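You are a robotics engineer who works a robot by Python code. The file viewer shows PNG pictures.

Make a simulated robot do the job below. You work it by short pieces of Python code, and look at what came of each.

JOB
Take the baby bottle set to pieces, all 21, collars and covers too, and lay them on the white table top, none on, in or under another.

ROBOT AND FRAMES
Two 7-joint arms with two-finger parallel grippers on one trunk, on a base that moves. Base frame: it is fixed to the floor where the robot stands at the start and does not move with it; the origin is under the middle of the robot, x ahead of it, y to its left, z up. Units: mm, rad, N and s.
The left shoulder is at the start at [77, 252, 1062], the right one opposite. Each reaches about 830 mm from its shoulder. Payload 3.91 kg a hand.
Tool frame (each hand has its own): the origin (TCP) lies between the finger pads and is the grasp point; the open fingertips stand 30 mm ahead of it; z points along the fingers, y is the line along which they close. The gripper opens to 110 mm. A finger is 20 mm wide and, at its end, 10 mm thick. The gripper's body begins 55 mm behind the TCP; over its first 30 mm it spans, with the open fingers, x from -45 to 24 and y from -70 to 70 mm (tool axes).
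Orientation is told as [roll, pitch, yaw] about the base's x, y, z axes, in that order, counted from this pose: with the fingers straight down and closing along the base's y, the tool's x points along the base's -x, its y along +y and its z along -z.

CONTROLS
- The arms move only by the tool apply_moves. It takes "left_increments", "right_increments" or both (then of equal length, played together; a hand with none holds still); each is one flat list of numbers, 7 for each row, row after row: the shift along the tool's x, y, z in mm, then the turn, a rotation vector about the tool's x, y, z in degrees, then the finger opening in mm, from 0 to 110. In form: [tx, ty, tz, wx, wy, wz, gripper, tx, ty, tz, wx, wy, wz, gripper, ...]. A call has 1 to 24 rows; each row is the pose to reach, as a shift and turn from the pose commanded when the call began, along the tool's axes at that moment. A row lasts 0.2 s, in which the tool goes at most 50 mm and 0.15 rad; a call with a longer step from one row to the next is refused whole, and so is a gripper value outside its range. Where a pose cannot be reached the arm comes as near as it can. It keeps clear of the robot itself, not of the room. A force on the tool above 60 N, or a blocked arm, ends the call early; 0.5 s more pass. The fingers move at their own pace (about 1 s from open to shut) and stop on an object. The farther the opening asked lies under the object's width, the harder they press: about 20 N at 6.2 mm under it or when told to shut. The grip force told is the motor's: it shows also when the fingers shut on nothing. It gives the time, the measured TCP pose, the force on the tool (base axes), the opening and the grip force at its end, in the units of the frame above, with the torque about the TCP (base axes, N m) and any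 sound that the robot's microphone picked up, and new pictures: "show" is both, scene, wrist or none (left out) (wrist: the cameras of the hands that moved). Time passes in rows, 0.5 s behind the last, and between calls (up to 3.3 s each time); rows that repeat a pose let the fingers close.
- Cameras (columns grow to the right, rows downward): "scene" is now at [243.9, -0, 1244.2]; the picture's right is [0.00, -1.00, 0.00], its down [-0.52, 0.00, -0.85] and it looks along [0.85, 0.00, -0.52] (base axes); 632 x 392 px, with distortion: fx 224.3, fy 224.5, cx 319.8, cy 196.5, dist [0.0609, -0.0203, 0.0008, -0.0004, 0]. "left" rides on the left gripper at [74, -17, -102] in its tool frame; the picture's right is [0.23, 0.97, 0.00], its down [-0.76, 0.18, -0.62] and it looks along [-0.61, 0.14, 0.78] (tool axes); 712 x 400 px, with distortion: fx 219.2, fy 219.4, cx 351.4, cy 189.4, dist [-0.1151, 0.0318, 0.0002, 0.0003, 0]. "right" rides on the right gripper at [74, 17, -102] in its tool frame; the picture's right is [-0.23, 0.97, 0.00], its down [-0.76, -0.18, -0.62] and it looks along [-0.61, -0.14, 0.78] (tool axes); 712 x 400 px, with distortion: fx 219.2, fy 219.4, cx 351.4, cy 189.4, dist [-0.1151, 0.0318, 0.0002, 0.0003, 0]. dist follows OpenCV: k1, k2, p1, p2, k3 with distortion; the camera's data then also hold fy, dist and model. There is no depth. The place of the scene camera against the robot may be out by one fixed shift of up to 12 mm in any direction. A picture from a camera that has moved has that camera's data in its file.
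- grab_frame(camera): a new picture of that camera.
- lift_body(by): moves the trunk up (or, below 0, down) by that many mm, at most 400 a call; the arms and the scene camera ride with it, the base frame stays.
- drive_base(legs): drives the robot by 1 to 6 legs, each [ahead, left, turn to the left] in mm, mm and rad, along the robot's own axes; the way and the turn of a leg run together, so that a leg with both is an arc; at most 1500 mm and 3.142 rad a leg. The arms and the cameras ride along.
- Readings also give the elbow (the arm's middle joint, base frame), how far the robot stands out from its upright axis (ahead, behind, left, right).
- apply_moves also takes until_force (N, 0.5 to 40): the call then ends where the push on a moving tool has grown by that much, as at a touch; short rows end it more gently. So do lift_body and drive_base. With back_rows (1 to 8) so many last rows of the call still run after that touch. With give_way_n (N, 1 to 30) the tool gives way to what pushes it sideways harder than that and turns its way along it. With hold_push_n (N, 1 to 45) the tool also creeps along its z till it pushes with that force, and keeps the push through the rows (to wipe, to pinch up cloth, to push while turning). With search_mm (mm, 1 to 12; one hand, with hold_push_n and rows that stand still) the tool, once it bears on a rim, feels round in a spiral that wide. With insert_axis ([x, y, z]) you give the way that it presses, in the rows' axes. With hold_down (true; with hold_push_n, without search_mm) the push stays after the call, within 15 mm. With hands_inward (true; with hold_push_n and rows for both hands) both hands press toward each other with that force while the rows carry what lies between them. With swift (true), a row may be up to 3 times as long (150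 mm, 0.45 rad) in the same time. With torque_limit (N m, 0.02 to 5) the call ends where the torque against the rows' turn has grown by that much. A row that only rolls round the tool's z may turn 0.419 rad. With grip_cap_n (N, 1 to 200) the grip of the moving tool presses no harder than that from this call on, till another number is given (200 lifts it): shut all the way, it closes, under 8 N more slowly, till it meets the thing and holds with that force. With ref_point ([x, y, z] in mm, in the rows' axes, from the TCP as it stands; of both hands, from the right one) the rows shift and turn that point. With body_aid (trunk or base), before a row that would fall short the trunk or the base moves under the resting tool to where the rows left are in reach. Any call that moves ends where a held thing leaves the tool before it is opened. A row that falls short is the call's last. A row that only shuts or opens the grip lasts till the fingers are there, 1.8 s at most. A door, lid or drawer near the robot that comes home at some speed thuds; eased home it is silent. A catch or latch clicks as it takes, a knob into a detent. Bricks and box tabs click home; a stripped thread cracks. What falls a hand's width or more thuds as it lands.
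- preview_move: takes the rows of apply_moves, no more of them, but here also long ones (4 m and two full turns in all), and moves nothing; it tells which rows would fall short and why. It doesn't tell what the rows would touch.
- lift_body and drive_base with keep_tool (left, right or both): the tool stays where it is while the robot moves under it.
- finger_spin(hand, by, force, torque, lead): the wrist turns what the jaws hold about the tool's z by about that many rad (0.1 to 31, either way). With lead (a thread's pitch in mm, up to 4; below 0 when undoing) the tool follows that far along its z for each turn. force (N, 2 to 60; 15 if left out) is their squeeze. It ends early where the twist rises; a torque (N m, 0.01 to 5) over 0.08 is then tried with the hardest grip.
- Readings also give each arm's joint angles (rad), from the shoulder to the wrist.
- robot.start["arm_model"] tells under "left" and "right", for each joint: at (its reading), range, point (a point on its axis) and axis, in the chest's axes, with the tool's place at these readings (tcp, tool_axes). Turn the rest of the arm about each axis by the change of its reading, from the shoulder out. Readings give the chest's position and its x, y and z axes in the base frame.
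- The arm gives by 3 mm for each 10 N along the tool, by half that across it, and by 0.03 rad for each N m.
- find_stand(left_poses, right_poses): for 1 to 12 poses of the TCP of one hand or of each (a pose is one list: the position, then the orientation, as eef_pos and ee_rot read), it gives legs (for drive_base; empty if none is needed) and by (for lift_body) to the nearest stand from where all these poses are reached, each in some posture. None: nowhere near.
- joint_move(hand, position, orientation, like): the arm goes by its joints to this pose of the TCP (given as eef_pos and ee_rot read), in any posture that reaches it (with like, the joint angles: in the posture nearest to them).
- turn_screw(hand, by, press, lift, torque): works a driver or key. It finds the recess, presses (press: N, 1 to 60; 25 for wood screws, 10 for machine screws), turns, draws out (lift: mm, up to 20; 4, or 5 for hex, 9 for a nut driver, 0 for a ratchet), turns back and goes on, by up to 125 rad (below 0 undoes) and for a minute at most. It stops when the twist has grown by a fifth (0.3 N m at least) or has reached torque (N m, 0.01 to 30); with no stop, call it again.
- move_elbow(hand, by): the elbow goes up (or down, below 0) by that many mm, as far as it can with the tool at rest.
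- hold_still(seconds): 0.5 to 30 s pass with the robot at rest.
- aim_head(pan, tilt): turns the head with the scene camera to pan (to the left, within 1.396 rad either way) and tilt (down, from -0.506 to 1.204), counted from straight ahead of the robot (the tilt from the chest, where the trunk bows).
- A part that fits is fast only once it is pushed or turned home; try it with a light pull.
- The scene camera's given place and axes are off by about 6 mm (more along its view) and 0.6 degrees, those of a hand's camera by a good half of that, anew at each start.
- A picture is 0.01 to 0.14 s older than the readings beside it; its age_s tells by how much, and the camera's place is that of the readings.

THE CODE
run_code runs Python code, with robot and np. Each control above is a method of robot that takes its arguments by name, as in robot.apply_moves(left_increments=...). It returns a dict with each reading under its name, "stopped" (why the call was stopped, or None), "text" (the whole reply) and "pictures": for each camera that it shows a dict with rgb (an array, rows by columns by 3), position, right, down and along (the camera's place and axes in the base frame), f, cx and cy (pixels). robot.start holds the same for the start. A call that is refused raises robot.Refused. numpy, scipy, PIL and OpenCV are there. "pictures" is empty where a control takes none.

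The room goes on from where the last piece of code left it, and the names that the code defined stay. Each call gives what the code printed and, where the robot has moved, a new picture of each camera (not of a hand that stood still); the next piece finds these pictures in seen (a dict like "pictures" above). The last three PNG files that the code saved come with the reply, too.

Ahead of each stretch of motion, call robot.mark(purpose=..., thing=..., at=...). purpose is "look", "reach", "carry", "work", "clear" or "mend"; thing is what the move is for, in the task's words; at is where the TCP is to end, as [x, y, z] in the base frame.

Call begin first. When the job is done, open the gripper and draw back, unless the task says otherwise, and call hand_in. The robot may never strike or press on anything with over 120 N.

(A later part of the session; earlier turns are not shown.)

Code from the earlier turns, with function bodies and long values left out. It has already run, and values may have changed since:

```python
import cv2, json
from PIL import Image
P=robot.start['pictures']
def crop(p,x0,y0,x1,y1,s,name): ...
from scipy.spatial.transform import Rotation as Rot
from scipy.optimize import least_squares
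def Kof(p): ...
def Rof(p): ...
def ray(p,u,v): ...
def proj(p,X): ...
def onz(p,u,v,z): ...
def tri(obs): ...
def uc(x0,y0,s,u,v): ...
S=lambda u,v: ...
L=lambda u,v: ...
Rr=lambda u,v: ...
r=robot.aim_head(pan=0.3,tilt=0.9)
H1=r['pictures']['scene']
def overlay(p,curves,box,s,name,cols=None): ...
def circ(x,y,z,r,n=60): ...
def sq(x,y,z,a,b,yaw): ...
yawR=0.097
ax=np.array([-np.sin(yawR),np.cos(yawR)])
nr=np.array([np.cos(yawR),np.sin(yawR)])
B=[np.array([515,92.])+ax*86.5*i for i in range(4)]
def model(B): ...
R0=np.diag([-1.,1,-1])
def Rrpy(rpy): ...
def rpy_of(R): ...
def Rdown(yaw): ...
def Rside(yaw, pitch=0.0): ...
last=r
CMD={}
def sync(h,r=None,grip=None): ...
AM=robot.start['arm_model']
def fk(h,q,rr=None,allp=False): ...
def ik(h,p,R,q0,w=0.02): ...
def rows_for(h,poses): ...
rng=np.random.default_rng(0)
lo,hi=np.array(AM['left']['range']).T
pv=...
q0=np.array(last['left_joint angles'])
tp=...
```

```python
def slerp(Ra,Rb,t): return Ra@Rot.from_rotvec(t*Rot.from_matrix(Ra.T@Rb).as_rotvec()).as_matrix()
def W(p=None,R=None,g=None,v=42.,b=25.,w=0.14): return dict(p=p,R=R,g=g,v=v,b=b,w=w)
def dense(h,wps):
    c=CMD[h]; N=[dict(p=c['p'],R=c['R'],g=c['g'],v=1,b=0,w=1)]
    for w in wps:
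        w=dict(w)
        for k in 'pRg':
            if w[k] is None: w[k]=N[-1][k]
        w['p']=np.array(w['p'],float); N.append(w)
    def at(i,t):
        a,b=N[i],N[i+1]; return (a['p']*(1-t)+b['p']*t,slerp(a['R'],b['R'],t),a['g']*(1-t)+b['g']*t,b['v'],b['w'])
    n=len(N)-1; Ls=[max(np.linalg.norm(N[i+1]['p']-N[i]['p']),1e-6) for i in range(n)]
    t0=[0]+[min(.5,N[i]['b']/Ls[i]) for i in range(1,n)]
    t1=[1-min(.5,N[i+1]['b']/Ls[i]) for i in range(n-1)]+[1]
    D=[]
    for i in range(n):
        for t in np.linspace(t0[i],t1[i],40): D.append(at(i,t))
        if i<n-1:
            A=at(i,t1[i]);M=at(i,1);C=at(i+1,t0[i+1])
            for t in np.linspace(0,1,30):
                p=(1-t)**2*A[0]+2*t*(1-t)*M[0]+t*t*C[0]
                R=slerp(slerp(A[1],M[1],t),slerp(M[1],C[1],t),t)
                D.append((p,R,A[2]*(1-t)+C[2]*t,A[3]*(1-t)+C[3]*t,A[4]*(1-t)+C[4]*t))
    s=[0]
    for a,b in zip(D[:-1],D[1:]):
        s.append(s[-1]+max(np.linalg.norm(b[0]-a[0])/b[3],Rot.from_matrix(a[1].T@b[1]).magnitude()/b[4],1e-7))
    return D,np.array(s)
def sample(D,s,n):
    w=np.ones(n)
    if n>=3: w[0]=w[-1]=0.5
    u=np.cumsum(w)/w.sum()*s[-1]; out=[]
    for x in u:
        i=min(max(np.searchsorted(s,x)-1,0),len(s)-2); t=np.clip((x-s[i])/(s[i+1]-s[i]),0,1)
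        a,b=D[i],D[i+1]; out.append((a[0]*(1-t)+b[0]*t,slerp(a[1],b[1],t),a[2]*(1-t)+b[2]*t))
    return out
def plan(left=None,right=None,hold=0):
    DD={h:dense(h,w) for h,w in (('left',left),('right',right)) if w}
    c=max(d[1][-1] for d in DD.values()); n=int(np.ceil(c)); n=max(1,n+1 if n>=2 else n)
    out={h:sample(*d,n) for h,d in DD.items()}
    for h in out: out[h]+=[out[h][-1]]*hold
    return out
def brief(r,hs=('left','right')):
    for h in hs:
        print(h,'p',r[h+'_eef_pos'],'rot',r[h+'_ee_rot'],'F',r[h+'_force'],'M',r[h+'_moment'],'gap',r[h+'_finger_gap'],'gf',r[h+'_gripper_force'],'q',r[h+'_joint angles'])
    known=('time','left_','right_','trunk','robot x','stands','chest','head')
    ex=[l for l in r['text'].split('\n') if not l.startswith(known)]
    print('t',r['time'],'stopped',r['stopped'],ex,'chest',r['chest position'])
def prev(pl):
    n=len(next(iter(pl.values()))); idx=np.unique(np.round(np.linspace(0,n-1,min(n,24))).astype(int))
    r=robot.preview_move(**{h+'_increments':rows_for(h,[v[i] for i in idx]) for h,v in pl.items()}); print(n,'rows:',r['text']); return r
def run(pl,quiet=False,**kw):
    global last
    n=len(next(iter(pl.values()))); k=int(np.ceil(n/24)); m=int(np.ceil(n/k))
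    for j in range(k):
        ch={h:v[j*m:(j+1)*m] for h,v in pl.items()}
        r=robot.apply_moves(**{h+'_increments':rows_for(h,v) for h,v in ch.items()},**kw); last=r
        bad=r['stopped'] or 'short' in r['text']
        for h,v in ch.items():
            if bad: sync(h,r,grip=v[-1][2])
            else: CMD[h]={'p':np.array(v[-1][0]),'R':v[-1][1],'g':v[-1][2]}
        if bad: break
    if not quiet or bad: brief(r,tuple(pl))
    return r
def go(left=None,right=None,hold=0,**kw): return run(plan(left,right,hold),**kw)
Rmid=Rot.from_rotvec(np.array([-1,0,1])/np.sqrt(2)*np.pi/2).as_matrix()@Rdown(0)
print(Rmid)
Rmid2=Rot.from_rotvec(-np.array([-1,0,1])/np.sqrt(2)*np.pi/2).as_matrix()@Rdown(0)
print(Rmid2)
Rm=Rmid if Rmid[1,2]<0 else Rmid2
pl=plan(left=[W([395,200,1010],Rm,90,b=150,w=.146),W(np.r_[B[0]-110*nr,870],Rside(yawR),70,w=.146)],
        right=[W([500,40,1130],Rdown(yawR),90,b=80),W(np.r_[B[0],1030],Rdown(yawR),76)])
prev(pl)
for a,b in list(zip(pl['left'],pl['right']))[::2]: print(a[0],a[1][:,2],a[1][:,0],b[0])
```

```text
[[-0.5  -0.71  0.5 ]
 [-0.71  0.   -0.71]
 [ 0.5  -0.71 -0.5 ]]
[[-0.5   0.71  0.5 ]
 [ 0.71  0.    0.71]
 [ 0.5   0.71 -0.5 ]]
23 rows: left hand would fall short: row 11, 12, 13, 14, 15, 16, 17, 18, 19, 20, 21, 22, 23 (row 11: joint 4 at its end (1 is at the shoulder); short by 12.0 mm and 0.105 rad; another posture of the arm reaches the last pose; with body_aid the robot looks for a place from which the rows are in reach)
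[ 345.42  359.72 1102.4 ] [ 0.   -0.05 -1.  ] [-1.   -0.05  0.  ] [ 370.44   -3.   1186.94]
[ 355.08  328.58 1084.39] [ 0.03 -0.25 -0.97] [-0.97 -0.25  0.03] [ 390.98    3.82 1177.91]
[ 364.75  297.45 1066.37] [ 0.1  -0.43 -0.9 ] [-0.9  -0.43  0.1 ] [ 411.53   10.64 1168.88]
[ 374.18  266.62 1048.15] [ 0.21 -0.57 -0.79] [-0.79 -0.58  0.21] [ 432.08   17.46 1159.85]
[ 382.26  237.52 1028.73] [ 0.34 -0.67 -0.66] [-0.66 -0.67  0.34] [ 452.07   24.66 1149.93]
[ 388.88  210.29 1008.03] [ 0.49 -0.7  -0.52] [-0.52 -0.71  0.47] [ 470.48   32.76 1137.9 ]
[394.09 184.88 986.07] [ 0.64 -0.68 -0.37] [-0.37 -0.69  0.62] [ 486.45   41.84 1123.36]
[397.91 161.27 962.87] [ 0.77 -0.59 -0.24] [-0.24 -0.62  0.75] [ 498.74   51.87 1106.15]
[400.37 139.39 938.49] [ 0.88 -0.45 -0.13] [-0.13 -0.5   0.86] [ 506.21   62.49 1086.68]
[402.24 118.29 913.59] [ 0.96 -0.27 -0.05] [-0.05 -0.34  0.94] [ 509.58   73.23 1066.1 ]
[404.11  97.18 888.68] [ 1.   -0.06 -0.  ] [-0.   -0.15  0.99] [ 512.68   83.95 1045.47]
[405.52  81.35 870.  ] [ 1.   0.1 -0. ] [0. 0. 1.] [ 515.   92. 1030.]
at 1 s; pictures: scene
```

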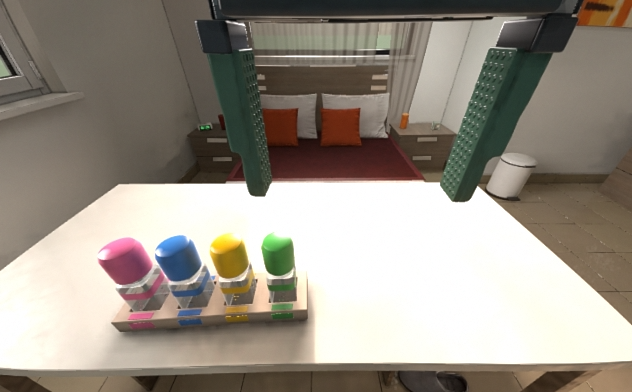

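```python
def handpts(h,g):
    pts=[]
    for sy in(-1,1):
        for x in(-10,10):
            pts+=[(x,sy*(g/2),30),(x,sy*(g/2+10),30),(x,sy*(g/2+17),-10),(x,sy*(g/2+17),-50)]
        for x in(-45,-10,24):
            for z in(-55,-85): pts+=[(x,sy*70,z),(x,0,z)]
        for x in(-50,0,45):
            for z in(-110,-150,-190,-230): pts+=[(x,sy*50,z),(x,0,z)]
    c=np.array([74,-17 if h=='left' else 17,-102])
    for d in np.vstack([np.eye(3),-np.eye(3)]): pts.append(tuple(c+28*d))
    return np.array(pts,float)
def clear(h,pose,tops=(955,)*4):
    p,R,g=pose; X=p+handpts(h,g)@R.T; d=[]
    for b,t in zip(B,tops):
        dr=np.maximum(np.linalg.norm(X[:,:2]-b,axis=1)-30,0); dz=np.maximum(X[:,2]-t,0); d.append(np.hypot(dr,dz).min())
    edge=397-0.052*(X[:,1]-45)
    return round(min(d)),round(np.hypot(np.maximum(edge-X[:,0],0),np.maximum(X[:,2]-780,0)).min())
pl=plan(left=[W([385,300,940],Rm,90,b=110,w=.146),W(np.r_[B[0]-110*nr,862],Rside(yawR),70,w=.146)],
        right=[W([500,40,1130],Rdown(yawR),90,b=80),W(np.r_[B[0],1030],Rdown(yawR),76)])
prev(pl)
for a in pl['left']: print(a[0],a[1][:,2],round(np.linalg.norm(a[0]-190*a[1][:,2]-[76,252,1062])),clear('left',a))
```

```text
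23 rows: left hand would fall short: row 13, 14, 15, 16, 17, 18, 19, 20, 21, 22, 23 (row 13: joint 4 at its end (1 is at the shoulder); short by 19.0 mm and 0.14 rad; another posture of the arm reaches the last pose; with body_aid the robot looks for a place from which the rows are in reach)
[ 344.95  364.36 1099.14] [ 0.   -0.05 -1.  ] 372 (159, 287)
[ 348.86  358.09 1083.63] [ 0.01 -0.15 -0.99] 368 (147, 266)
[ 352.76  351.82 1068.12] [ 0.03 -0.25 -0.97] 362 (135, 245)
[ 356.66  345.54 1052.61] [ 0.06 -0.35 -0.94] 355 (121, 225)
[ 360.57  339.27 1037.1 ] [ 0.1  -0.43 -0.9 ] 346 (107, 206)
[ 364.46  332.97 1021.6 ] [ 0.15 -0.51 -0.85] 337 (93, 187)
[ 368.25  325.96 1006.57] [ 0.21 -0.57 -0.79] 326 (80, 170)
[371.84 317.71 992.34] [ 0.27 -0.63 -0.73] 314 (67, 154)
[375.25 308.25 978.9 ] [ 0.34 -0.67 -0.66] 301 (55, 140)
[378.46 297.58 966.24] [ 0.41 -0.69 -0.59] 286 (44, 128)
[381.47 285.67 954.39] [ 0.49 -0.7  -0.52] 271 (34, 117)
[384.29 272.52 943.35] [ 0.56 -0.7  -0.45] 255 (26, 107)
[386.92 258.15 933.11] [ 0.64 -0.68 -0.37] 240 (23, 100)
[389.35 242.55 923.66] [ 0.71 -0.64 -0.31] 226 (23, 93)
[391.58 225.66 915.05] [ 0.77 -0.59 -0.24] 215 (26, 88)
[393.62 207.55 907.24] [ 0.83 -0.52 -0.18] 207 (32, 85)
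[395.48 188.32 900.16] [ 0.88 -0.45 -0.13] 206 (40, 83)
[397.3  168.87 893.22] [ 0.93 -0.36 -0.08] 211 (37, 81)
[399.13 149.42 886.28] [ 0.96 -0.27 -0.05] 224 (36, 77)
[400.95 129.97 879.35] [ 0.99 -0.17 -0.02] 243 (38, 71)
[402.78 110.52 872.41] [ 1.   -0.06 -0.  ] 267 (44, 65)
[404.6   91.07 865.47] [1.   0.04 0.  ] 294 (54, 59)
[405.52  81.35 862.  ] [ 1.   0.1 -0. ] 309 (57, 56)
at 1 s; pictures: scene
```

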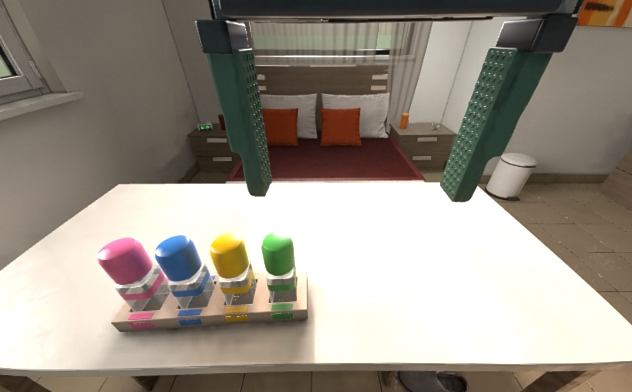

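```python
def Rzx(z,x):
    z=np.array(z,float);z/=np.linalg.norm(z);x=np.array(x,float);x-=z*(x@z);x/=np.linalg.norm(x);return np.c_[x,np.cross(z,x),z]
Rm=Rzx([.55,-.82,-.12],[-.7,-.55,.42])
pl=plan(left=[W([392,235,890],Rm,90,b=70,w=.148),W(np.r_[B[0]-110*nr,858],Rside(yawR),70,w=.148)],
        right=[W([500,40,1130],Rdown(yawR),90,b=80),W(np.r_[B[0],1030],Rdown(yawR),76)])
prev(pl)
for a in pl['left']: print(a[0],a[1][:,2],round(np.linalg.norm(a[0]-190*a[1][:,2]-[76,252,1062])),clear('left',a))
```

```text
24 rows: left hand would fall short: row 21, 22, 23, 24 (row 21: the arm would meet the robot's body; short by 14.0 mm and 0.14 rad; another posture of the arm reaches the last pose; with body_aid the robot looks for a place from which the rows are in reach)
[ 345.02  362.03 1097.94] [ 0.01 -0.06 -1.  ] 371 (160, 285)
[ 349.07  351.09 1080.03] [ 0.02 -0.18 -0.98] 363 (143, 260)
[ 353.12  340.15 1062.12] [ 0.05 -0.3  -0.95] 355 (125, 236)
[ 357.16  329.2  1044.21] [ 0.08 -0.41 -0.91] 344 (111, 212)
[ 361.21  318.26 1026.3 ] [ 0.12 -0.51 -0.85] 334 (102, 190)
[ 365.26  307.32 1008.39] [ 0.17 -0.61 -0.78] 323 (94, 168)
[369.3  296.38 990.47] [ 0.22 -0.68 -0.7 ] 312 (82, 148)
[373.35 285.44 972.56] [ 0.28 -0.75 -0.6 ] 302 (70, 128)
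[377.39 274.49 954.65] [ 0.33 -0.79 -0.51] 295 (60, 110)
[381.32 263.36 937.41] [ 0.4  -0.82 -0.4 ] 289 (52, 93)
[384.75 251.55 922.82] [ 0.46 -0.83 -0.3 ] 284 (47, 81)
[387.72 239.15 910.71] [ 0.53 -0.82 -0.21] 279 (45, 66)
[390.29 226.32 900.73] [ 0.6  -0.79 -0.13] 273 (44, 54)
[392.52 213.14 892.58] [ 0.66 -0.75 -0.06] 269 (44, 47)
[394.44 199.69 886.05] [ 0.73 -0.69  0.  ] 264 (40, 45)
[396.09 186.02 880.91] [ 0.79 -0.61  0.05] 260 (36, 47)
[397.51 172.18 877.01] [ 0.84 -0.53  0.08] 258 (34, 49)
[398.76 158.21 874.01] [ 0.89 -0.44  0.1 ] 258 (33, 52)
[399.98 144.24 871.1 ] [ 0.93 -0.35  0.11] 260 (33, 54)
[401.21 130.26 868.19] [ 0.96 -0.25  0.1 ] 267 (36, 54)
[402.44 116.29 865.28] [ 0.99 -0.15  0.09] 276 (40, 54)
[403.67 102.31 862.37] [ 1.   -0.05  0.06] 289 (47, 54)
[404.9   88.33 859.46] [1.   0.05 0.02] 303 (55, 53)
[405.52  81.35 858.  ] [ 1.   0.1 -0. ] 312 (57, 53)
at 1 s; pictures: scene
```

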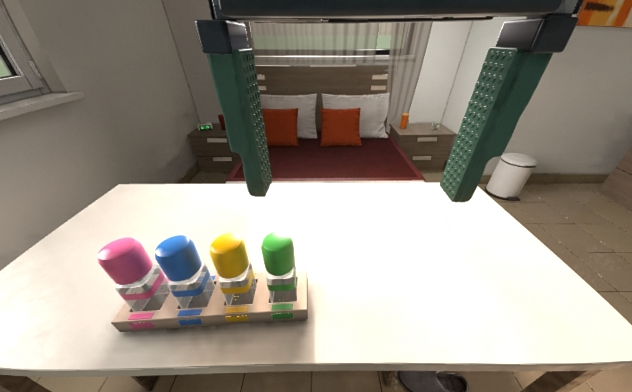

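```python
for d in (95,80):
  for vx in (392,405):
    pl=plan(left=[W([vx,235,890],Rm,90,b=70,w=.148),W(np.r_[B[0]-d*nr,858],Rside(yawR),70,w=.148)])
    print(d,vx,min(clear('left',a)[0] for a in pl['left'])); prev(pl)
pl=plan(left=[W([400,235,890],Rm,90,b=70,w=.148),W(np.r_[B[0]-85*nr,858],Rside(yawR),70,w=.148),W(np.r_[B[0]-15*nr,848])]); prev(pl)
print(robot.find_stand(left_poses=[list(np.r_[B[0]-110*nr,858])+list(rpy_of(Rside(yawR,0.01))),list(np.r_[B[0]-15*nr,848])+list(rpy_of(Rside(yawR,0.01)))])['text'])
```

```text
95 392 24
24 rows: left hand would fall short: row 21, 22, 23, 24 (row 21: the arm would meet the robot's body; short by 5.0 mm and 0.052 rad; another posture of the arm reaches the last pose; with body_aid the robot looks for a place from which the rows are in reach)
95 405 19
24 rows: left hand would fall short: row 21, 22, 23, 24 (row 21: the arm would meet the robot's body; short by 5.0 mm and 0.052 rad; another posture of the arm reaches the last pose; with body_aid the robot looks for a place from which the rows are in reach)
80 392 15
24 rows: left hand would fall short: row 21, 22, 23, 24 (row 21: the arm would meet the robot's body; short by 5.0 mm and 0.052 rad; another posture of the arm reaches the last pose; with body_aid the robot looks for a place from which the rows are in reach)
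80 405 10
24 rows: left hand would fall short: row 21, 22, 23, 24 (row 21: the arm would meet the robot's body; short by 5.0 mm and 0.052 rad; another posture of the arm reaches the last pose; with body_aid the robot looks for a place from which the rows are in reach)
25 rows: left hand would fall short: row 20, 21, 22, 23, 24 (row 20: the arm would meet the robot's body; short by 15.0 mm and 0.14 rad; another posture of the arm reaches the last pose; with body_aid the robot looks for a place from which the rows are in reach)
legs: []
by: 0.0
at 1 s; pictures: scene
```

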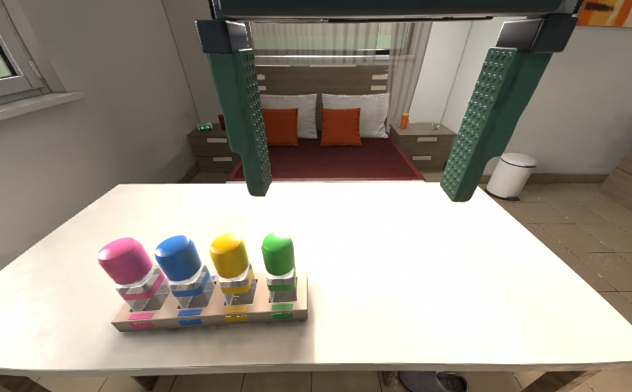

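```python
pl=plan(left=[W([392,235,890],Rm,90,b=70,w=.148),W(np.r_[B[0]-110*nr,858],Rside(yawR),70,w=.148)])
q=np.array(last['left_joint angles'])
for i,a in enumerate(pl['left']):
    q,e=ik('left',a[0],a[1],q); print(i+1,q,round(e,2),fk('left',q,allp=True)[2][[3,5]].ravel())
for n in (12,16,18,20):
    r=robot.preview_move(left_increments=rows_for('left',pl['left'][:n])); print(n,{k:v for k,v in r.items() if k!='pictures'})
```

```text
1 [ 0.63  2.04  0.43  2.1   2.28 -1.67  0.71] 0.0 [  93.05  542.97 1226.58  343.95  373.77 1287.51]
2 [ 0.63  1.97  0.4   2.13  2.29 -1.59  0.79] 0.0 [  94.06  554.81 1203.49  344.67  386.01 1266.68]
3 [ 0.65  1.88  0.36  2.17  2.29 -1.51  0.87] 0.0 [  94.85  566.62 1174.66  343.84  397.43 1242.98]
4 [ 0.67  1.76  0.32  2.2   2.25 -1.45  0.96] 0.0 [  96.62  577.6  1136.67  341.56  407.56 1216.53]
5 [ 0.69  1.59  0.31  2.24  2.18 -1.43  1.08] 0.0 [ 102.75  585.05 1080.85  337.97  415.98 1187.5 ]
6 [ 0.62  1.41  0.38  2.28  2.09 -1.42  1.18] 0.0 [ 106.66  582.66 1021.03  333.21  422.3  1156.13]
7 [ 0.54  1.26  0.43  2.32  2.02 -1.38  1.24] 0.0 [ 101.55  573.26  972.28  327.46  426.18 1122.67]
8 [ 0.46  1.13  0.46  2.35  1.95 -1.31  1.27] 0.0 [  89.97  559.39  930.92  320.93  427.3  1087.45]
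9 [ 0.39  1.01  0.46  2.38  1.88 -1.23  1.28] 0.0 [  74.16  541.5   894.66  313.82  425.44 1050.82]
10 [ 0.33  0.89  0.44  2.4   1.82 -1.14  1.28] 0.0 [  56.14  519.94  863.07  306.11  420.   1014.12]
11 [ 0.27  0.79  0.4   2.42  1.75 -1.05  1.29] 0.0 [ 38.09 496.18 836.95 297.27 409.88 980.72]
12 [ 0.23  0.68  0.36  2.44  1.68 -0.96  1.31] 0.0 [ 20.67 470.38 815.21 287.52 395.37 951.08]
13 [ 0.19  0.58  0.3   2.45  1.6  -0.87  1.35] 0.0 [  4.18 442.2  796.91 277.21 376.93 925.32]
14 [ 0.16  0.47  0.24  2.47  1.5  -0.79  1.4 ] 0.0 [-11.29 410.55 781.29 266.7  355.01 903.47]
15 [ 0.13  0.36  0.18  2.49  1.39 -0.72  1.46] 0.0 [-25.8  373.52 768.11 256.34 330.09 885.61]
16 [ 0.11  0.22  0.12  2.5   1.26 -0.67  1.52] 0.0 [-39.49 329.36 758.49 246.45 302.63 871.71]
17 [ 0.08  0.07  0.06  2.51  1.14 -0.63  1.57] 0.0 [-52.27 278.71 755.06 237.35 273.13 861.75]
18 [ 0.04 -0.08 -0.01  2.51  1.02 -0.59  1.6 ] 0.0 [-63.84 224.94 760.27 229.36 242.08 855.32]
19 [-0.01 -0.23 -0.08  2.5   0.93 -0.54  1.6 ] 0.0 [-73.89 173.46 774.52 222.91 209.99 851.15]
20 [-0.07 -0.37 -0.16  2.48  0.86 -0.47  1.59] 0.0 [-81.83 127.78 795.73 218.17 177.25 849.1 ]
21 [-0.11 -0.4  -0.27  2.44  0.65 -0.32  1.79] 0.0 [-89.09 114.99 806.65 215.27 144.23 849.17]
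22 [-0.12 -0.4  -0.39  2.4  -0.01 -0.19  2.45] 0.0 [-91.66 111.89 810.04 214.27 111.32 851.3 ]
23 [-0.11 -0.4  -0.44  2.39 -0.51 -0.2   3.  ] 1.85 [-91.46 110.62 810.62 213.8   97.91 854.76]
24 [-0.12 -0.4  -0.44  2.39 -0.46 -0.21  3.  ] 3.63 [-92.92 110.74 811.53 212.51 100.07 854.99]
12 {'stopped': None, 'text': 'every row is in reach', 'every row is in reach': ''}
16 {'stopped': None, 'text': 'every row is in reach', 'every row is in reach': ''}
18 {'stopped': None, 'text': 'every row is in reach', 'every row is in reach': ''}
20 {'stopped': None, 'text': 'every row is in reach', 'every row is in reach': ''}
at 1 s; pictures: scene
```

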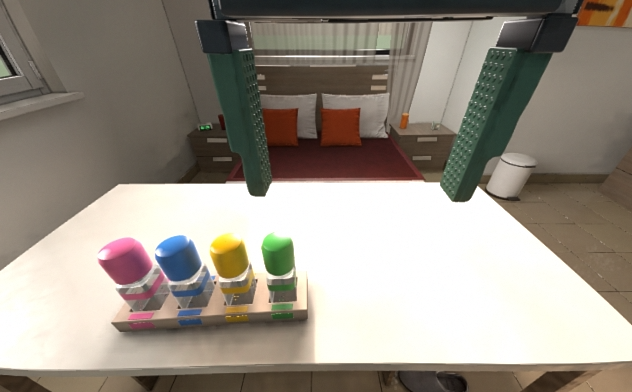

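```python
q=np.array(last['left_joint angles']); Q=[]
for a in pl['left']:
    q,e=ik('left',a[0],a[1],q); Q.append(q)
for d in (110,125):
  q1,e=ik('left',np.r_[B[0]-d*nr,862],Rside(yawR),np.array([0.55,0.25,-1.0,2.35,1.9,1.25,1.0])); print('goal',q1)
  for k in (5,7,9,11,13):
    res=[]
    for t in np.linspace(0,1,21):
        p,R,pts=fk('left',Q[k]*(1-t)+q1*t,allp=True); res.append((*clear('left',(p,R,80)),p[0],p[2]))
    res=np.array(res); print(k,'min clear',res[:,0].min(),res[:,1].min(),'max x',res[:,2].max(),'min z',res[:,3].min())
```

```text
goal [ 0.54  0.25 -1.01  2.33  1.9   1.24  1.01]
5 min clear 0.0 37.0 max x 472.1914577176333 min z 862.0000047189433
7 min clear 0.0 46.0 max x 465.17523887032905 min z 862.0000047189433
9 min clear 0.0 49.0 max x 457.932843891202 min z 862.0000047189433
11 min clear 0.0 52.0 max x 450.0018735550362 min z 862.0000047189433
13 min clear 2.0 47.0 max x 440.55697587654805 min z 862.0000047189433
goal [ 0.51  0.26 -1.04  2.35  1.85  1.26  1.01]
5 min clear 0.0 36.0 max x 464.09380123824826 min z 862.000006519582
7 min clear 0.0 47.0 max x 457.1784776915005 min z 862.000006519582
9 min clear 0.0 53.0 max x 450.09894705444447 min z 862.000006519582
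11 min clear 0.0 57.0 max x 442.2519702909667 min z 862.000006519582
13 min clear 9.0 47.0 max x 432.64477539510716 min z 862.000006519582
at 1 s; pictures: none, as the robot has not moved
```

```python
best=[]
for vx,vy,vz in [(360,260,900),(340,280,890),(360,220,880),(330,240,880),(340,320,900)]:
  for zz,xx in [([.45,-.85,-.25],[-.8,-.5,.3]),([.3,-.92,-.2],[-.8,-.35,.45])]:
    Rv=Rzx(zz,xx); p1=plan(left=[W([vx,vy,vz],Rv,80,w=.148)])['left']
    q=np.array(last['left_joint angles']);em=0
    for a in p1: q,e=ik('left',a[0],a[1],q); em=max(em,e)
    for d in (115,135):
        q1,e=ik('left',np.r_[B[0]-d*nr,862],Rside(yawR),np.array([0.55,0.25,-1.0,2.35,1.9,1.25,1.0]))
        res=np.array([clear('left',(*fk('left',q*(1-t)+q1*t),75)) for t in np.linspace(0,1,15)])
        print((vx,vy,vz),zz,d,len(p1),round(em,1),q,res.min(0))
```

```text
(360, 260, 900) [0.45, -0.85, -0.25] 115 12 0.0 [ 0.21  0.56  0.5   2.41  1.78 -1.22  1.09] [ 0 54]
(360, 260, 900) [0.45, -0.85, -0.25] 135 12 0.0 [ 0.21  0.56  0.5   2.41  1.78 -1.22  1.09] [ 0 58]
(360, 260, 900) [0.3, -0.92, -0.2] 115 12 0.0 [ 0.22  0.7   0.42  2.3   2.   -1.2   1.08] [ 0 35]
(360, 260, 900) [0.3, -0.92, -0.2] 135 12 0.0 [ 0.22  0.7   0.42  2.3   2.   -1.2   1.08] [ 0 33]
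(340, 280, 890) [0.45, -0.85, -0.25] 115 12 0.0 [ 0.19  0.43  0.62  2.4   1.81 -1.39  1.03] [ 0 55]
(340, 280, 890) [0.45, -0.85, -0.25] 135 12 0.0 [ 0.19  0.43  0.62  2.4   1.81 -1.39  1.03] [ 3 56]
(340, 280, 890) [0.3, -0.92, -0.2] 115 12 0.0 [ 0.2   0.57  0.54  2.29  2.   -1.38  1.06] [ 0 39]
(340, 280, 890) [0.3, -0.92, -0.2] 135 12 0.0 [ 0.2   0.57  0.54  2.29  2.   -1.38  1.06] [ 0 36]
(360, 220, 880) [0.45, -0.85, -0.25] 115 12 0.0 [ 0.16  0.62  0.32  2.46  1.67 -1.03  1.09] [ 2 47]
(360, 220, 880) [0.45, -0.85, -0.25] 135 12 0.0 [ 0.16  0.62  0.32  2.46  1.67 -1.03  1.09] [13 46]
(360, 220, 880) [0.3, -0.92, -0.2] 115 12 0.0 [ 0.2   0.77  0.25  2.35  1.94 -1.01  1.05] [ 0 30]
(360, 220, 880) [0.3, -0.92, -0.2] 135 12 0.0 [ 0.2   0.77  0.25  2.35  1.94 -1.01  1.05] [ 4 28]
(330, 240, 880) [0.45, -0.85, -0.25] 115 12 0.0 [ 0.11  0.43  0.51  2.49  1.72 -1.27  1.04] [ 1 57]
(330, 240, 880) [0.45, -0.85, -0.25] 135 12 0.0 [ 0.11  0.43  0.51  2.49  1.72 -1.27  1.04] [13 59]
(330, 240, 880) [0.3, -0.92, -0.2] 115 12 0.0 [ 0.14  0.57  0.44  2.38  1.92 -1.25  1.06] [ 0 45]
(330, 240, 880) [0.3, -0.92, -0.2] 135 12 0.0 [ 0.14  0.57  0.44  2.38  1.92 -1.25  1.06] [ 3 44]
(340, 320, 900) [0.45, -0.85, -0.25] 115 12 0.0 [ 0.26  0.43  0.74  2.32  1.89 -1.52  1.03] [ 0 49]
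(340, 320, 900) [0.45, -0.85, -0.25] 135 12 0.0 [ 0.26  0.43  0.74  2.32  1.89 -1.52  1.03] [ 0 48]
(340, 320, 900) [0.3, -0.92, -0.2] 115 12 0.0 [ 0.25  0.55  0.65  2.21  2.06 -1.52  1.07] [ 0 30]
(340, 320, 900) [0.3, -0.92, -0.2] 135 12 0.0 [ 0.25  0.55  0.65  2.21  2.06 -1.52  1.07] [ 0 31]
at 1 s; pictures: none, as the robot has not moved
```

```python
PIT=np.radians(7); RH=Rside(np.pi/2+yawR,PIT)
def holdpos(b,d=22,z=858): return np.r_[b-d*ax,z]
pl=plan(right=[W([480,-90,1010],slerp(Rdown(0),RH,0.6),90,b=100),W(holdpos(B[0],120,875),RH,76)],
        left=[W(np.r_[B[0]+[-20,40],1060],Rdown(yawR),80,b=40),W(np.r_[B[0],1030],Rdown(yawR),76)])
prev(pl)
q=np.array(last['right_joint angles'])
for i,a in enumerate(pl['right']):
    q,e=ik('right',a[0],a[1],q); print(i+1,a[0],q,round(e,2),fk('right',q,allp=True)[2][[3,5]].ravel(),clear('right',a),pl['left'][i][0])
for b in B:
    for t in np.linspace(120,22,4): q,e=ik('right',holdpos(b,t),RH,q)
    print(q,round(e,2),fk('right',q,allp=True)[2][[3,5]].ravel())
r=robot.preview_move(right_increments=rows_for('right',pl['right']+[(holdpos(b),RH,76) for b in B]));print(r['text'])
```

```text
16 rows: left hand would fall short: row 13, 14, 15, 16 (row 13: joint 2 at its end (1 is at the shoulder); short by 9.0 mm and 0.0 rad; another posture of the arm reaches the last pose; with body_aid the robot looks for a place from which the rows are in reach)
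1 [ 371.67   -9.44 1179.24] [ 2.6   0.19 -1.15  1.59 -1.01  1.98 -1.46] 0.0 [ 367.29 -287.74 1222.58  378.8   -16.28 1369.03] (223, 368) [ 349.01  358.19 1105.05]
2 [ 384.42  -18.92 1159.33] [ 2.53  0.26 -1.15  1.63 -1.    1.91 -1.42] 0.0 [ 375.43 -309.6  1199.5   405.05  -40.12 1347.06] (203, 343) [ 361.03  339.57 1101.34]
3 [ 397.16  -28.39 1139.42] [ 2.45  0.32 -1.16  1.66 -0.99  1.85 -1.38] 0.0 [ 380.45 -331.28 1175.44  429.88  -64.76 1323.06] (184, 319) [ 373.04  320.95 1097.63]
4 [ 409.91  -37.87 1119.51] [ 2.38  0.39 -1.15  1.68 -0.98  1.78 -1.36] 0.0 [ 382.33 -352.38 1150.88  453.1   -89.93 1297.11] (165, 296) [ 385.06  302.34 1093.92]
5 [ 422.65  -47.35 1099.6 ] [ 2.3   0.45 -1.15  1.69 -0.98  1.72 -1.34] 0.0 [ 381.17 -372.48 1126.28  474.52 -115.38 1269.3 ] (148, 275) [ 397.08  283.72 1090.21]
6 [ 435.35  -56.63 1079.66] [ 2.22  0.51 -1.15  1.7  -0.97  1.65 -1.33] 0.0 [ 377.3  -391.08 1102.14  493.94 -140.62 1239.75] (133, 254) [ 409.09  265.1  1086.51]
7 [ 447.62  -64.23 1059.51] [ 2.15  0.57 -1.14  1.7  -0.95  1.58 -1.33] 0.0 [ 371.64 -406.98 1078.83  510.88 -163.91 1208.43] (119, 234) [ 421.11  246.48 1082.8 ]
8 [ 459.34  -69.61 1039.06] [ 2.07  0.61 -1.14  1.7  -0.94  1.51 -1.32] 0.0 [ 364.9  -419.87 1056.45  525.13 -184.43 1175.46] (107, 215) [ 433.13  227.86 1079.09]
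9 [ 470.45  -72.53 1018.3 ] [ 1.99  0.64 -1.13  1.69 -0.92  1.43 -1.33] 0.0 [ 357.66 -429.69 1034.87  536.58 -201.68 1141.02] (98, 196) [ 445.14  209.24 1075.38]
10 [480.87 -72.71 997.18] [ 1.91  0.67 -1.13  1.68 -0.9   1.35 -1.33] 0.0 [ 350.38 -436.43 1013.86  545.16 -215.14 1105.32] (91, 178) [ 457.16  190.63 1071.68]
11 [490.52 -69.82 975.66] [ 1.83  0.68 -1.12  1.67 -0.88  1.27 -1.33] 0.0 [ 343.39 -440.01  993.06  550.81 -224.26 1068.56] (83, 160) [ 469.18  172.01 1067.97]
12 [499.29 -63.38 953.68] [ 1.75  0.68 -1.12  1.65 -0.85  1.18 -1.34] 0.0 [ 336.89 -440.21  972.04  553.48 -228.34 1030.93] (78, 142) [ 481.09  153.4  1063.89]
13 [507.2  -53.5  931.25] [ 1.67  0.67 -1.11  1.63 -0.83  1.09 -1.34] 0.0 [ 330.76 -436.96  950.42  553.31 -227.31  992.72] (74, 116) [ 492.34  134.96 1057.76]
14 [514.97 -43.08 908.75] [ 1.59  0.65 -1.1   1.61 -0.8   1.   -1.35] 0.0 [ 324.05 -431.29  928.3   551.16 -223.92  954.59] (71, 92) [ 502.36  117.12 1048.56]
15 [522.74 -32.65 886.25] [ 1.51  0.62 -1.08  1.58 -0.77  0.92 -1.37] 0.0 [ 316.46 -423.15  905.71  547.33 -218.59  916.86] (68, 68) [ 510.83  100.34 1036.26]
16 [526.62 -27.44 875.  ] [ 1.47  0.6  -1.07  1.56 -0.75  0.88 -1.39] 0.0 [ 312.28 -418.07  894.3   544.85 -215.17  898.23] (67, 57) [ 515.   92. 1030.]
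[ 1.49  0.4  -1.17  1.49 -0.84  0.73 -1.35] 0.0 [ 337.38 -354.44  880.91  535.35 -117.63  881.22]
[ 1.53  0.19 -1.24  1.37 -0.9   0.63 -1.31] 0.0 [ 355.4  -288.11  882.24  526.98  -31.54  881.22]
[ 1.56 -0.04 -1.27  1.17 -0.93  0.58 -1.32] 0.0 [ 359.14 -209.59  889.36  518.6    54.56  881.22]
[ 1.57 -0.33 -1.23  0.81 -0.91  0.62 -1.44] 0.0 [ 340.15 -115.44  908.91  510.22  140.65  881.23]
every row is in reach
at 1 s; pictures: scene
```

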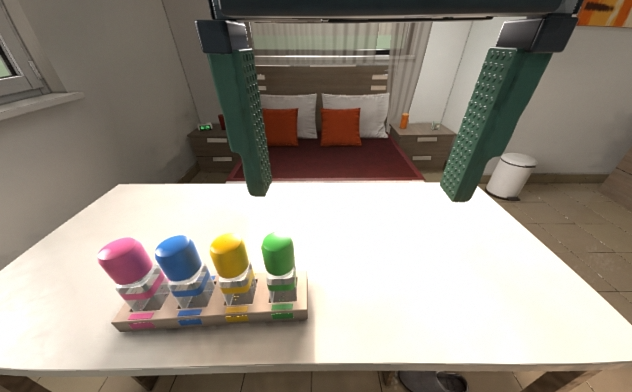

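```python
q0=np.array(last['left_joint angles']); q=q0.copy()
for i,a in enumerate(pl['left']):
    q,e=ik('left',a[0],a[1],q)
    if i%3==0: print(i+1,a[0],q,round(e,2),fk('left',q,allp=True)[2][3])
for like in ([2.0,0.6,-1.2,1.6,2.1,-1.85,0.5],[2.1,0.8,-1.5,1.6,2.1,-1.7,0.5],[1.9,0.4,-1.0,1.6,2.2,-1.9,0.5]):
    q1,e=ik('left',np.r_[B[0],1030],Rdown(yawR),np.array(like)); print('goal',q1,e,fk('left',q1,allp=True)[2][3])
    for t in np.linspace(0,1,7):
        p,R,pts=fk('left',q0*(1-t)+q1*t,allp=True); print('   ',p,R[:,2],pts[3],clear('left',(p,R,110)))
q=q1
for tgt in [np.r_[B[0],920],np.r_[B[0],1030],[640,120,900],[640,120,800],[640,120,900],np.r_[B[0],1030],[560,300,1000],[480,500,900],[480,500,800],[480,650,800],[600,550,800],[480,500,950],np.r_[B[3],1000],np.r_[B[3],920]]:
    p0=fk('left',q)[0]
    for t in np.linspace(0,1,6)[1:]: q,e=ik('left',p0*(1-t)+np.array(tgt)*t,Rdown(yawR),q)
    print(tgt,q,round(e,2),fk('left',q,allp=True)[2][3])
```

```text
1 [ 349.01  358.19 1105.05] [ 0.59  2.11  0.46  2.09  2.28 -1.67  0.68] 0.0 [  98.24  531.22 1245.28]
4 [ 385.06  302.34 1093.92] [ 0.39  2.3   0.56  2.05  2.35 -1.49  0.75] 0.0 [ 140.29  490.38 1288.05]
7 [ 421.11  246.48 1082.8 ] [ 0.24  2.48  0.65  1.97  2.4  -1.37  0.82] 0.0 [ 186.79  443.28 1313.4 ]
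10 [ 457.16  190.63 1071.68] [ 0.    2.57  0.87  1.85  2.34 -1.38  0.96] 0.0 [ 247.99  414.57 1298.76]
13 [ 492.34  134.96 1057.76] [-0.59  2.57  1.57  1.71  1.96 -1.73  1.27] 0.71 [ 346.03  408.58 1182.86]
16 [ 515.   92. 1030.] [-0.66  2.57  1.57  1.75  1.89 -1.63  1.29] 4.32 [ 353.96  408.58 1163.27]
goal [ 2.32  0.41 -1.34  1.58  1.75 -1.86  1.32] 1.6346093169174723e-05 [ 387.2   356.89 1126.25]
    [ 341.59  369.39 1107.32] [ 0.  0. -1.] [  91.05  538.51 1234.41] (166, 298)
    [ 354.68  421.18 1077.64] [ 0.07 -0.24 -0.97] [  77.45  576.17 1145.22] (135, 254)
    [ 389.57  421.59 1031.88] [ 0.07 -0.44 -0.9 ] [ 113.85  584.5  1061.21] (84, 196)
    [440.67 368.21 999.47] [-0.01 -0.54 -0.84] [ 188.64  562.7  1009.52] (46, 160)
    [486.03 277.27 994.14] [-0.11 -0.5  -0.86] [ 277.24  513.45 1006.05] (5, 156)
    [ 509.48  176.31 1008.55] [-0.13 -0.31 -0.94] [ 351.    442.34 1050.27] (7, 180)
    [ 515.   92. 1030.] [-0.  0. -1.] [ 387.2   356.89 1126.25] (45, 220)
goal [ 2.47  0.42 -1.56  1.58  1.88 -1.72  1.28] 1.6287396304528994e-05 [ 374.5   361.56 1166.36]
    [ 341.59  369.39 1107.32] [ 0.  0. -1.] [  91.05  538.51 1234.41] (166, 298)
    [ 355.29  417.8  1076.75] [ 0.07 -0.27 -0.96] [  75.51  576.18 1145.17] (135, 251)
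    [ 392.53  411.55 1032.52] [ 0.07 -0.48 -0.87] [ 113.67  584.52 1062.72] (86, 194)
    [ 444.19  350.34 1004.46] [-0.01 -0.59 -0.81] [ 191.49  562.83 1016.96] (30, 162)
    [ 485.83  255.06 1002.25] [-0.12 -0.54 -0.83] [ 280.51  514.15 1023.95] (0, 162)
    [ 505.24  158.85 1013.92] [-0.14 -0.33 -0.93] [ 349.16  444.49 1080.41] (9, 184)
    [ 515.   92. 1030.] [-0.  0. -1.] [ 374.5   361.56 1166.36] (45, 220)
goal [ 2.23  0.38 -1.22  1.58  1.67 -1.95  1.33] 1.6517869917742504e-05 [ 393.14  350.43 1103.14]
    [ 341.59  369.39 1107.32] [ 0.  0. -1.] [  91.05  538.51 1234.41] (166, 298)
    [ 354.4   423.08 1077.87] [ 0.07 -0.22 -0.97] [  78.77  576.33 1144.53] (135, 255)
    [ 388.13  426.8  1031.09] [ 0.07 -0.41 -0.91] [ 114.72  584.38 1059.1 ] (84, 196)
    [438.83 377.14 996.26] [-0.01 -0.51 -0.86] [ 188.32  561.83 1004.01] (40, 158)
    [485.86 288.21 989.08] [-0.1  -0.48 -0.87] [276.68 511.27 995.06] (0, 153)
    [ 511.41  184.92 1004.77] [-0.13 -0.3  -0.95] [ 352.46  438.27 1032.82] (2, 177)
    [ 515.   92. 1030.] [-0.  0. -1.] [ 393.14  350.43 1103.14] (45, 220)
[515.  92. 920.] [ 2.05  0.43 -1.32  1.69  1.52 -1.79  1.34] 0.0 [ 389.9   366.32 1043.83]
[ 515.   92. 1030.] [ 2.23  0.38 -1.22  1.58  1.67 -1.95  1.33] 0.0 [ 393.13  350.45 1103.22]
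[640, 120, 900] [ 2.08  0.28 -1.37  1.08  1.44 -1.71  0.89] 0.0 [ 404.26  315.45 1051.02]
[640, 120, 800] [ 1.94  0.27 -1.43  1.05  1.36 -1.55  0.87] 0.0 [ 399.29  312.91 1001.73]
[640, 120, 900] [ 2.08  0.28 -1.37  1.08  1.44 -1.71  0.89] 0.0 [ 404.26  315.45 1051.04]
[ 515.   92. 1030.] [ 2.24  0.38 -1.23  1.58  1.68 -1.94  1.33] 0.0 [ 392.64  351.13 1105.25]
[560, 300, 1000] [ 2.17  0.8  -1.23  1.54  1.58 -1.93  0.84] 0.0 [ 327.89  471.61 1080.54]
[480, 500, 900] [ 1.95  1.34 -1.27  1.67  1.54 -1.7   0.42] 0.0 [ 181.59  569.43 1052.03]
[480, 500, 800] [ 1.79  1.32 -1.37  1.65  1.48 -1.45  0.42] 0.0 [ 181.66  568.   1030.81]
[480, 650, 800] [ 1.8   1.31 -1.35  1.14  1.54 -1.44 -0.08] 0.0 [ 185.59  566.68 1031.05]
[600, 550, 800] [ 1.9   0.92 -1.37  0.86  1.45 -1.5   0.03] 0.0 [ 296.61  499.52 1016.7 ]
[480, 500, 950] [ 2.07  1.32 -1.26  1.64  1.57 -1.82  0.42] 0.0 [ 188.3   567.28 1064.51]
[ 489.87  350.28 1000.  ] [ 2.17  1.06 -1.23  1.81  1.68 -1.93  0.87] 0.0 [ 263.44  528.76 1079.64]
[489.87 350.28 920.  ] [ 2.03  1.11 -1.3   1.88  1.58 -1.76  0.86] 0.0 [ 250.99  537.15 1052.44]
at 1 s; pictures: none, as the robot has not moved
```

```python
tp=holdpos(B[0],110,872)
robot.mark(purpose="reach",thing="green bottle",at=list(map(float,tp)))
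r=go(right=[W([480,-85,1010],slerp(Rdown(0),RH,0.6),90,b=100),W(tp,RH,76)])
```

```text
right p [525.0, -17.0, 870.2] rot [-0.024, 1.453, -1.494] F [-0.5, -0.6, -0.4] M [-0.02, 0.0, 0.01] gap 76.0 gf 0.1 q [1.503, 0.597, -1.148, 1.557, -0.691, 0.836, -1.429]
t 4.9 stopped None ["right joints allow a turn about the tool's z of: [5.585, -1.745]"] chest [59.3, 0.5, 1073.2]
at 5 s; pictures: scene, right
```

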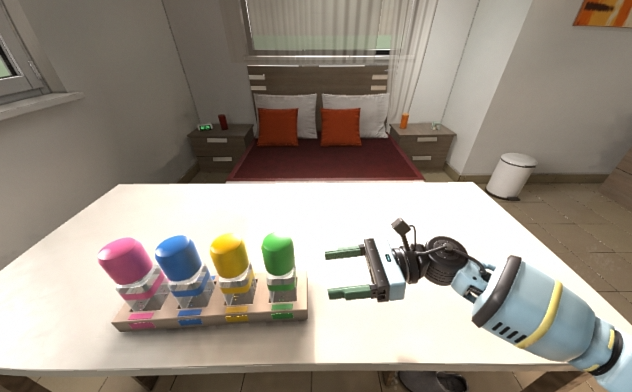

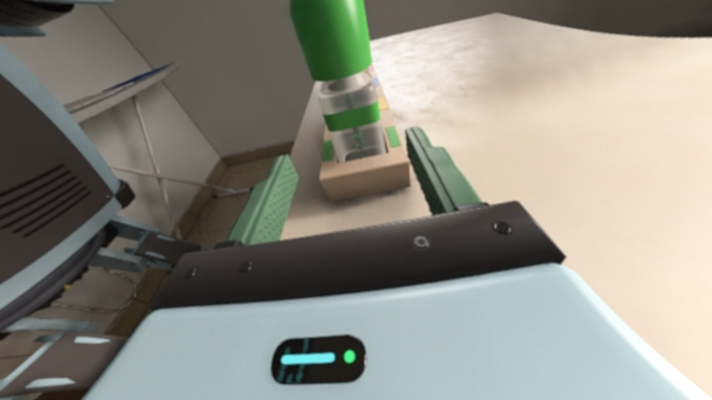

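```python
R1=seen['right']; S1=seen['scene']
crop(R1,260,0,460,215,5,'a.png')
overlay(R1,model(B[:1]*1+B[1:])[:4]+model(B)[-2:],(260,0,460,215),5,'b.png')
c=CMD['right']; X=c['p']+handpts('right',76)@c['R'].T
overlay(S1,[x[None] for x in X],(300,190,540,340),5,'c.png')
```

```text
at 5 s; pictures: a.png, b.png, c.png
```

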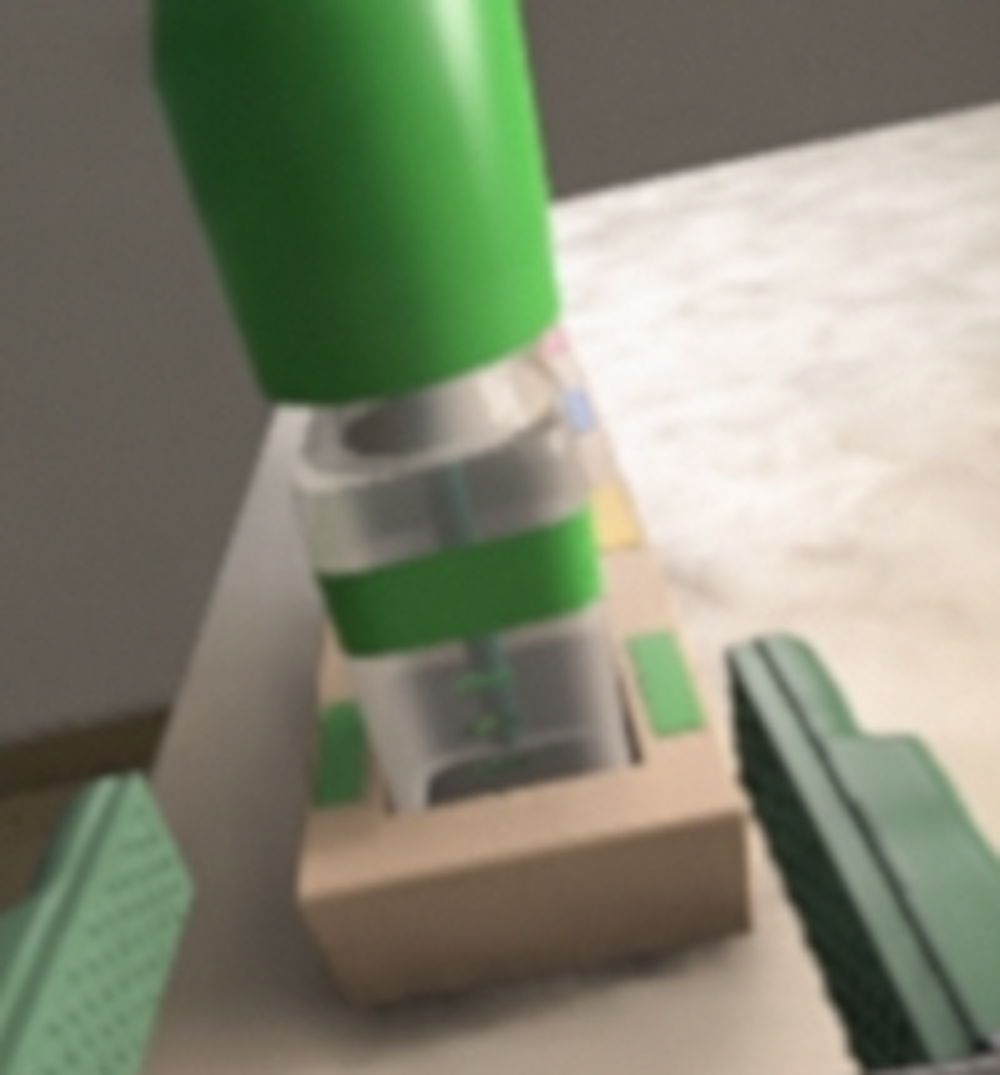

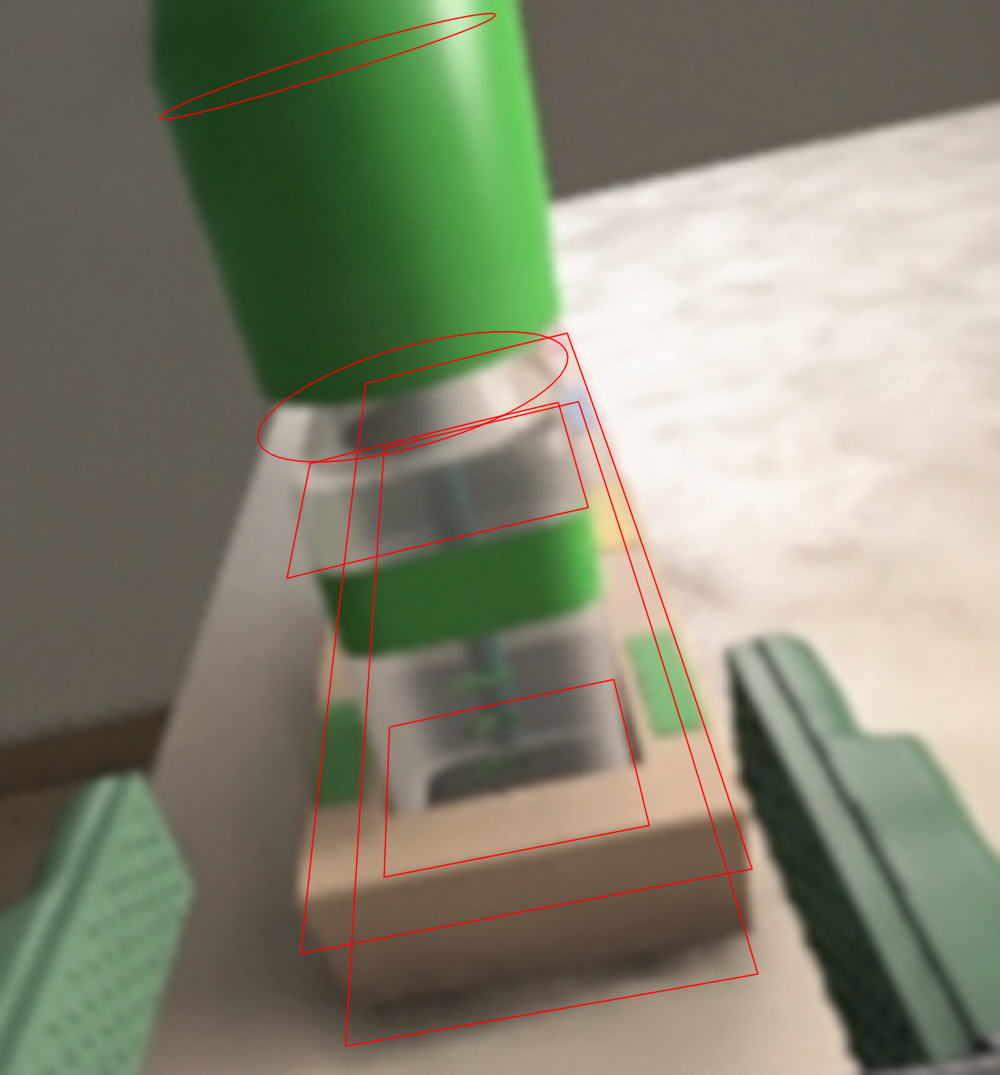

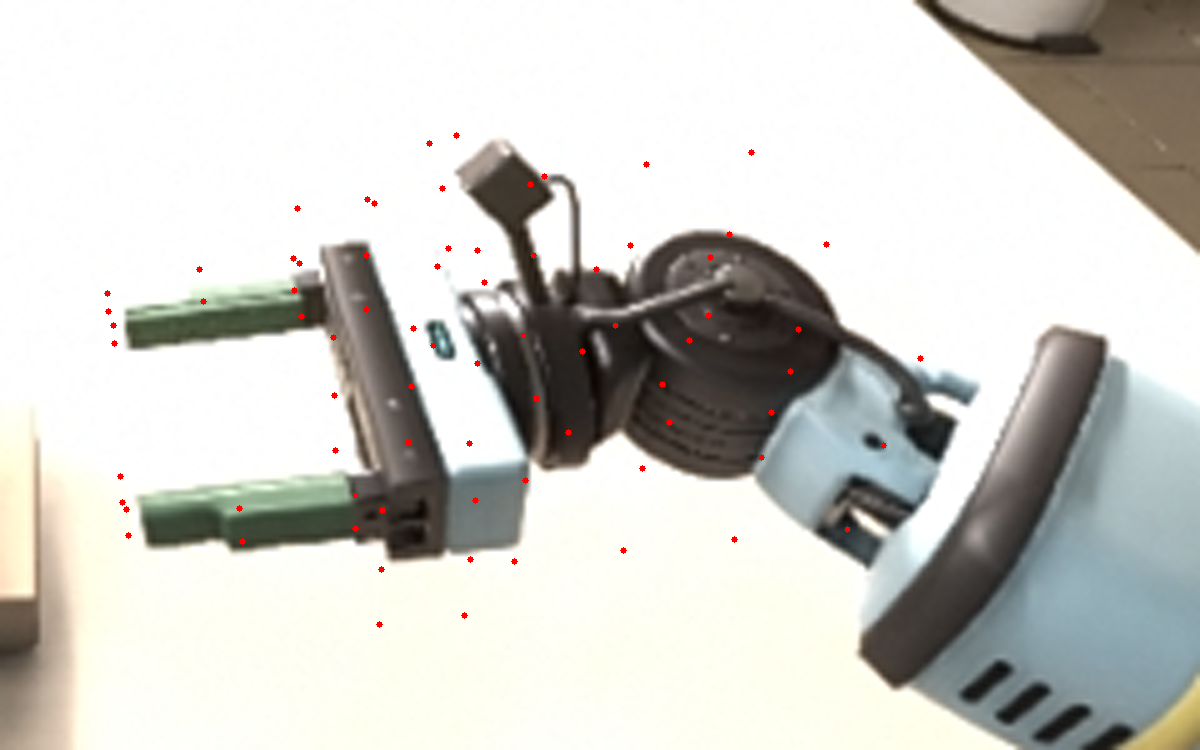

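```python
def tile(items,name,s=10,half=16):
    ims=[]
    for p,u,v in items:
        x0,y0=int(u)-half,int(v)-half
        big=cv2.copyMakeBorder(p['rgb'],50,50,50,50,cv2.BORDER_CONSTANT)
        im=cv2.resize(big[y0+50:y0+50+2*half,x0+50:x0+50+2*half],None,fx=s,fy=s,interpolation=cv2.INTER_CUBIC).copy()
        cv2.drawMarker(im,(int((u-x0+.5)*s),int((v-y0+.5)*s)),(255,0,0),cv2.MARKER_CROSS,9,1)
        cv2.putText(im,f'{u:.1f},{v:.1f}',(3,14),0,.5,(255,0,255),1); ims.append(im)
    while len(ims)%4: ims.append(np.zeros_like(ims[0]))
    Image.fromarray(np.vstack([np.hstack(ims[i:i+4]) for i in range(0,len(ims),4)])).save(name)
def tips(r,h):
    g=r[h+'_finger_gap'];R=Rrpy(r[h+'_ee_rot']);p=np.array(r[h+'_eef_pos'])
    out=[]
    for sy in(-1,1):
        pts=np.array([[10,sy*g/2,30],[-10,sy*g/2,30],[-10,sy*(g/2+10),30],[10,sy*(g/2+10),30],[10,sy*g/2,30],[10,sy*g/2,0]],float)
        out.append(p+pts@R.T)
    return out
overlay(P['scene'],tips(robot.start,'right'),(200,150,480,240),5,'a.png')
overlay(R1,tips(last,'right'),(230,110,470,230),5,'b.png')
overlay(P['left'],tips(robot.start,'left'),(200,100,500,230),5,'c.png')
rR1=last
```

```text
at 5 s; pictures: a.png, b.png, c.png
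```

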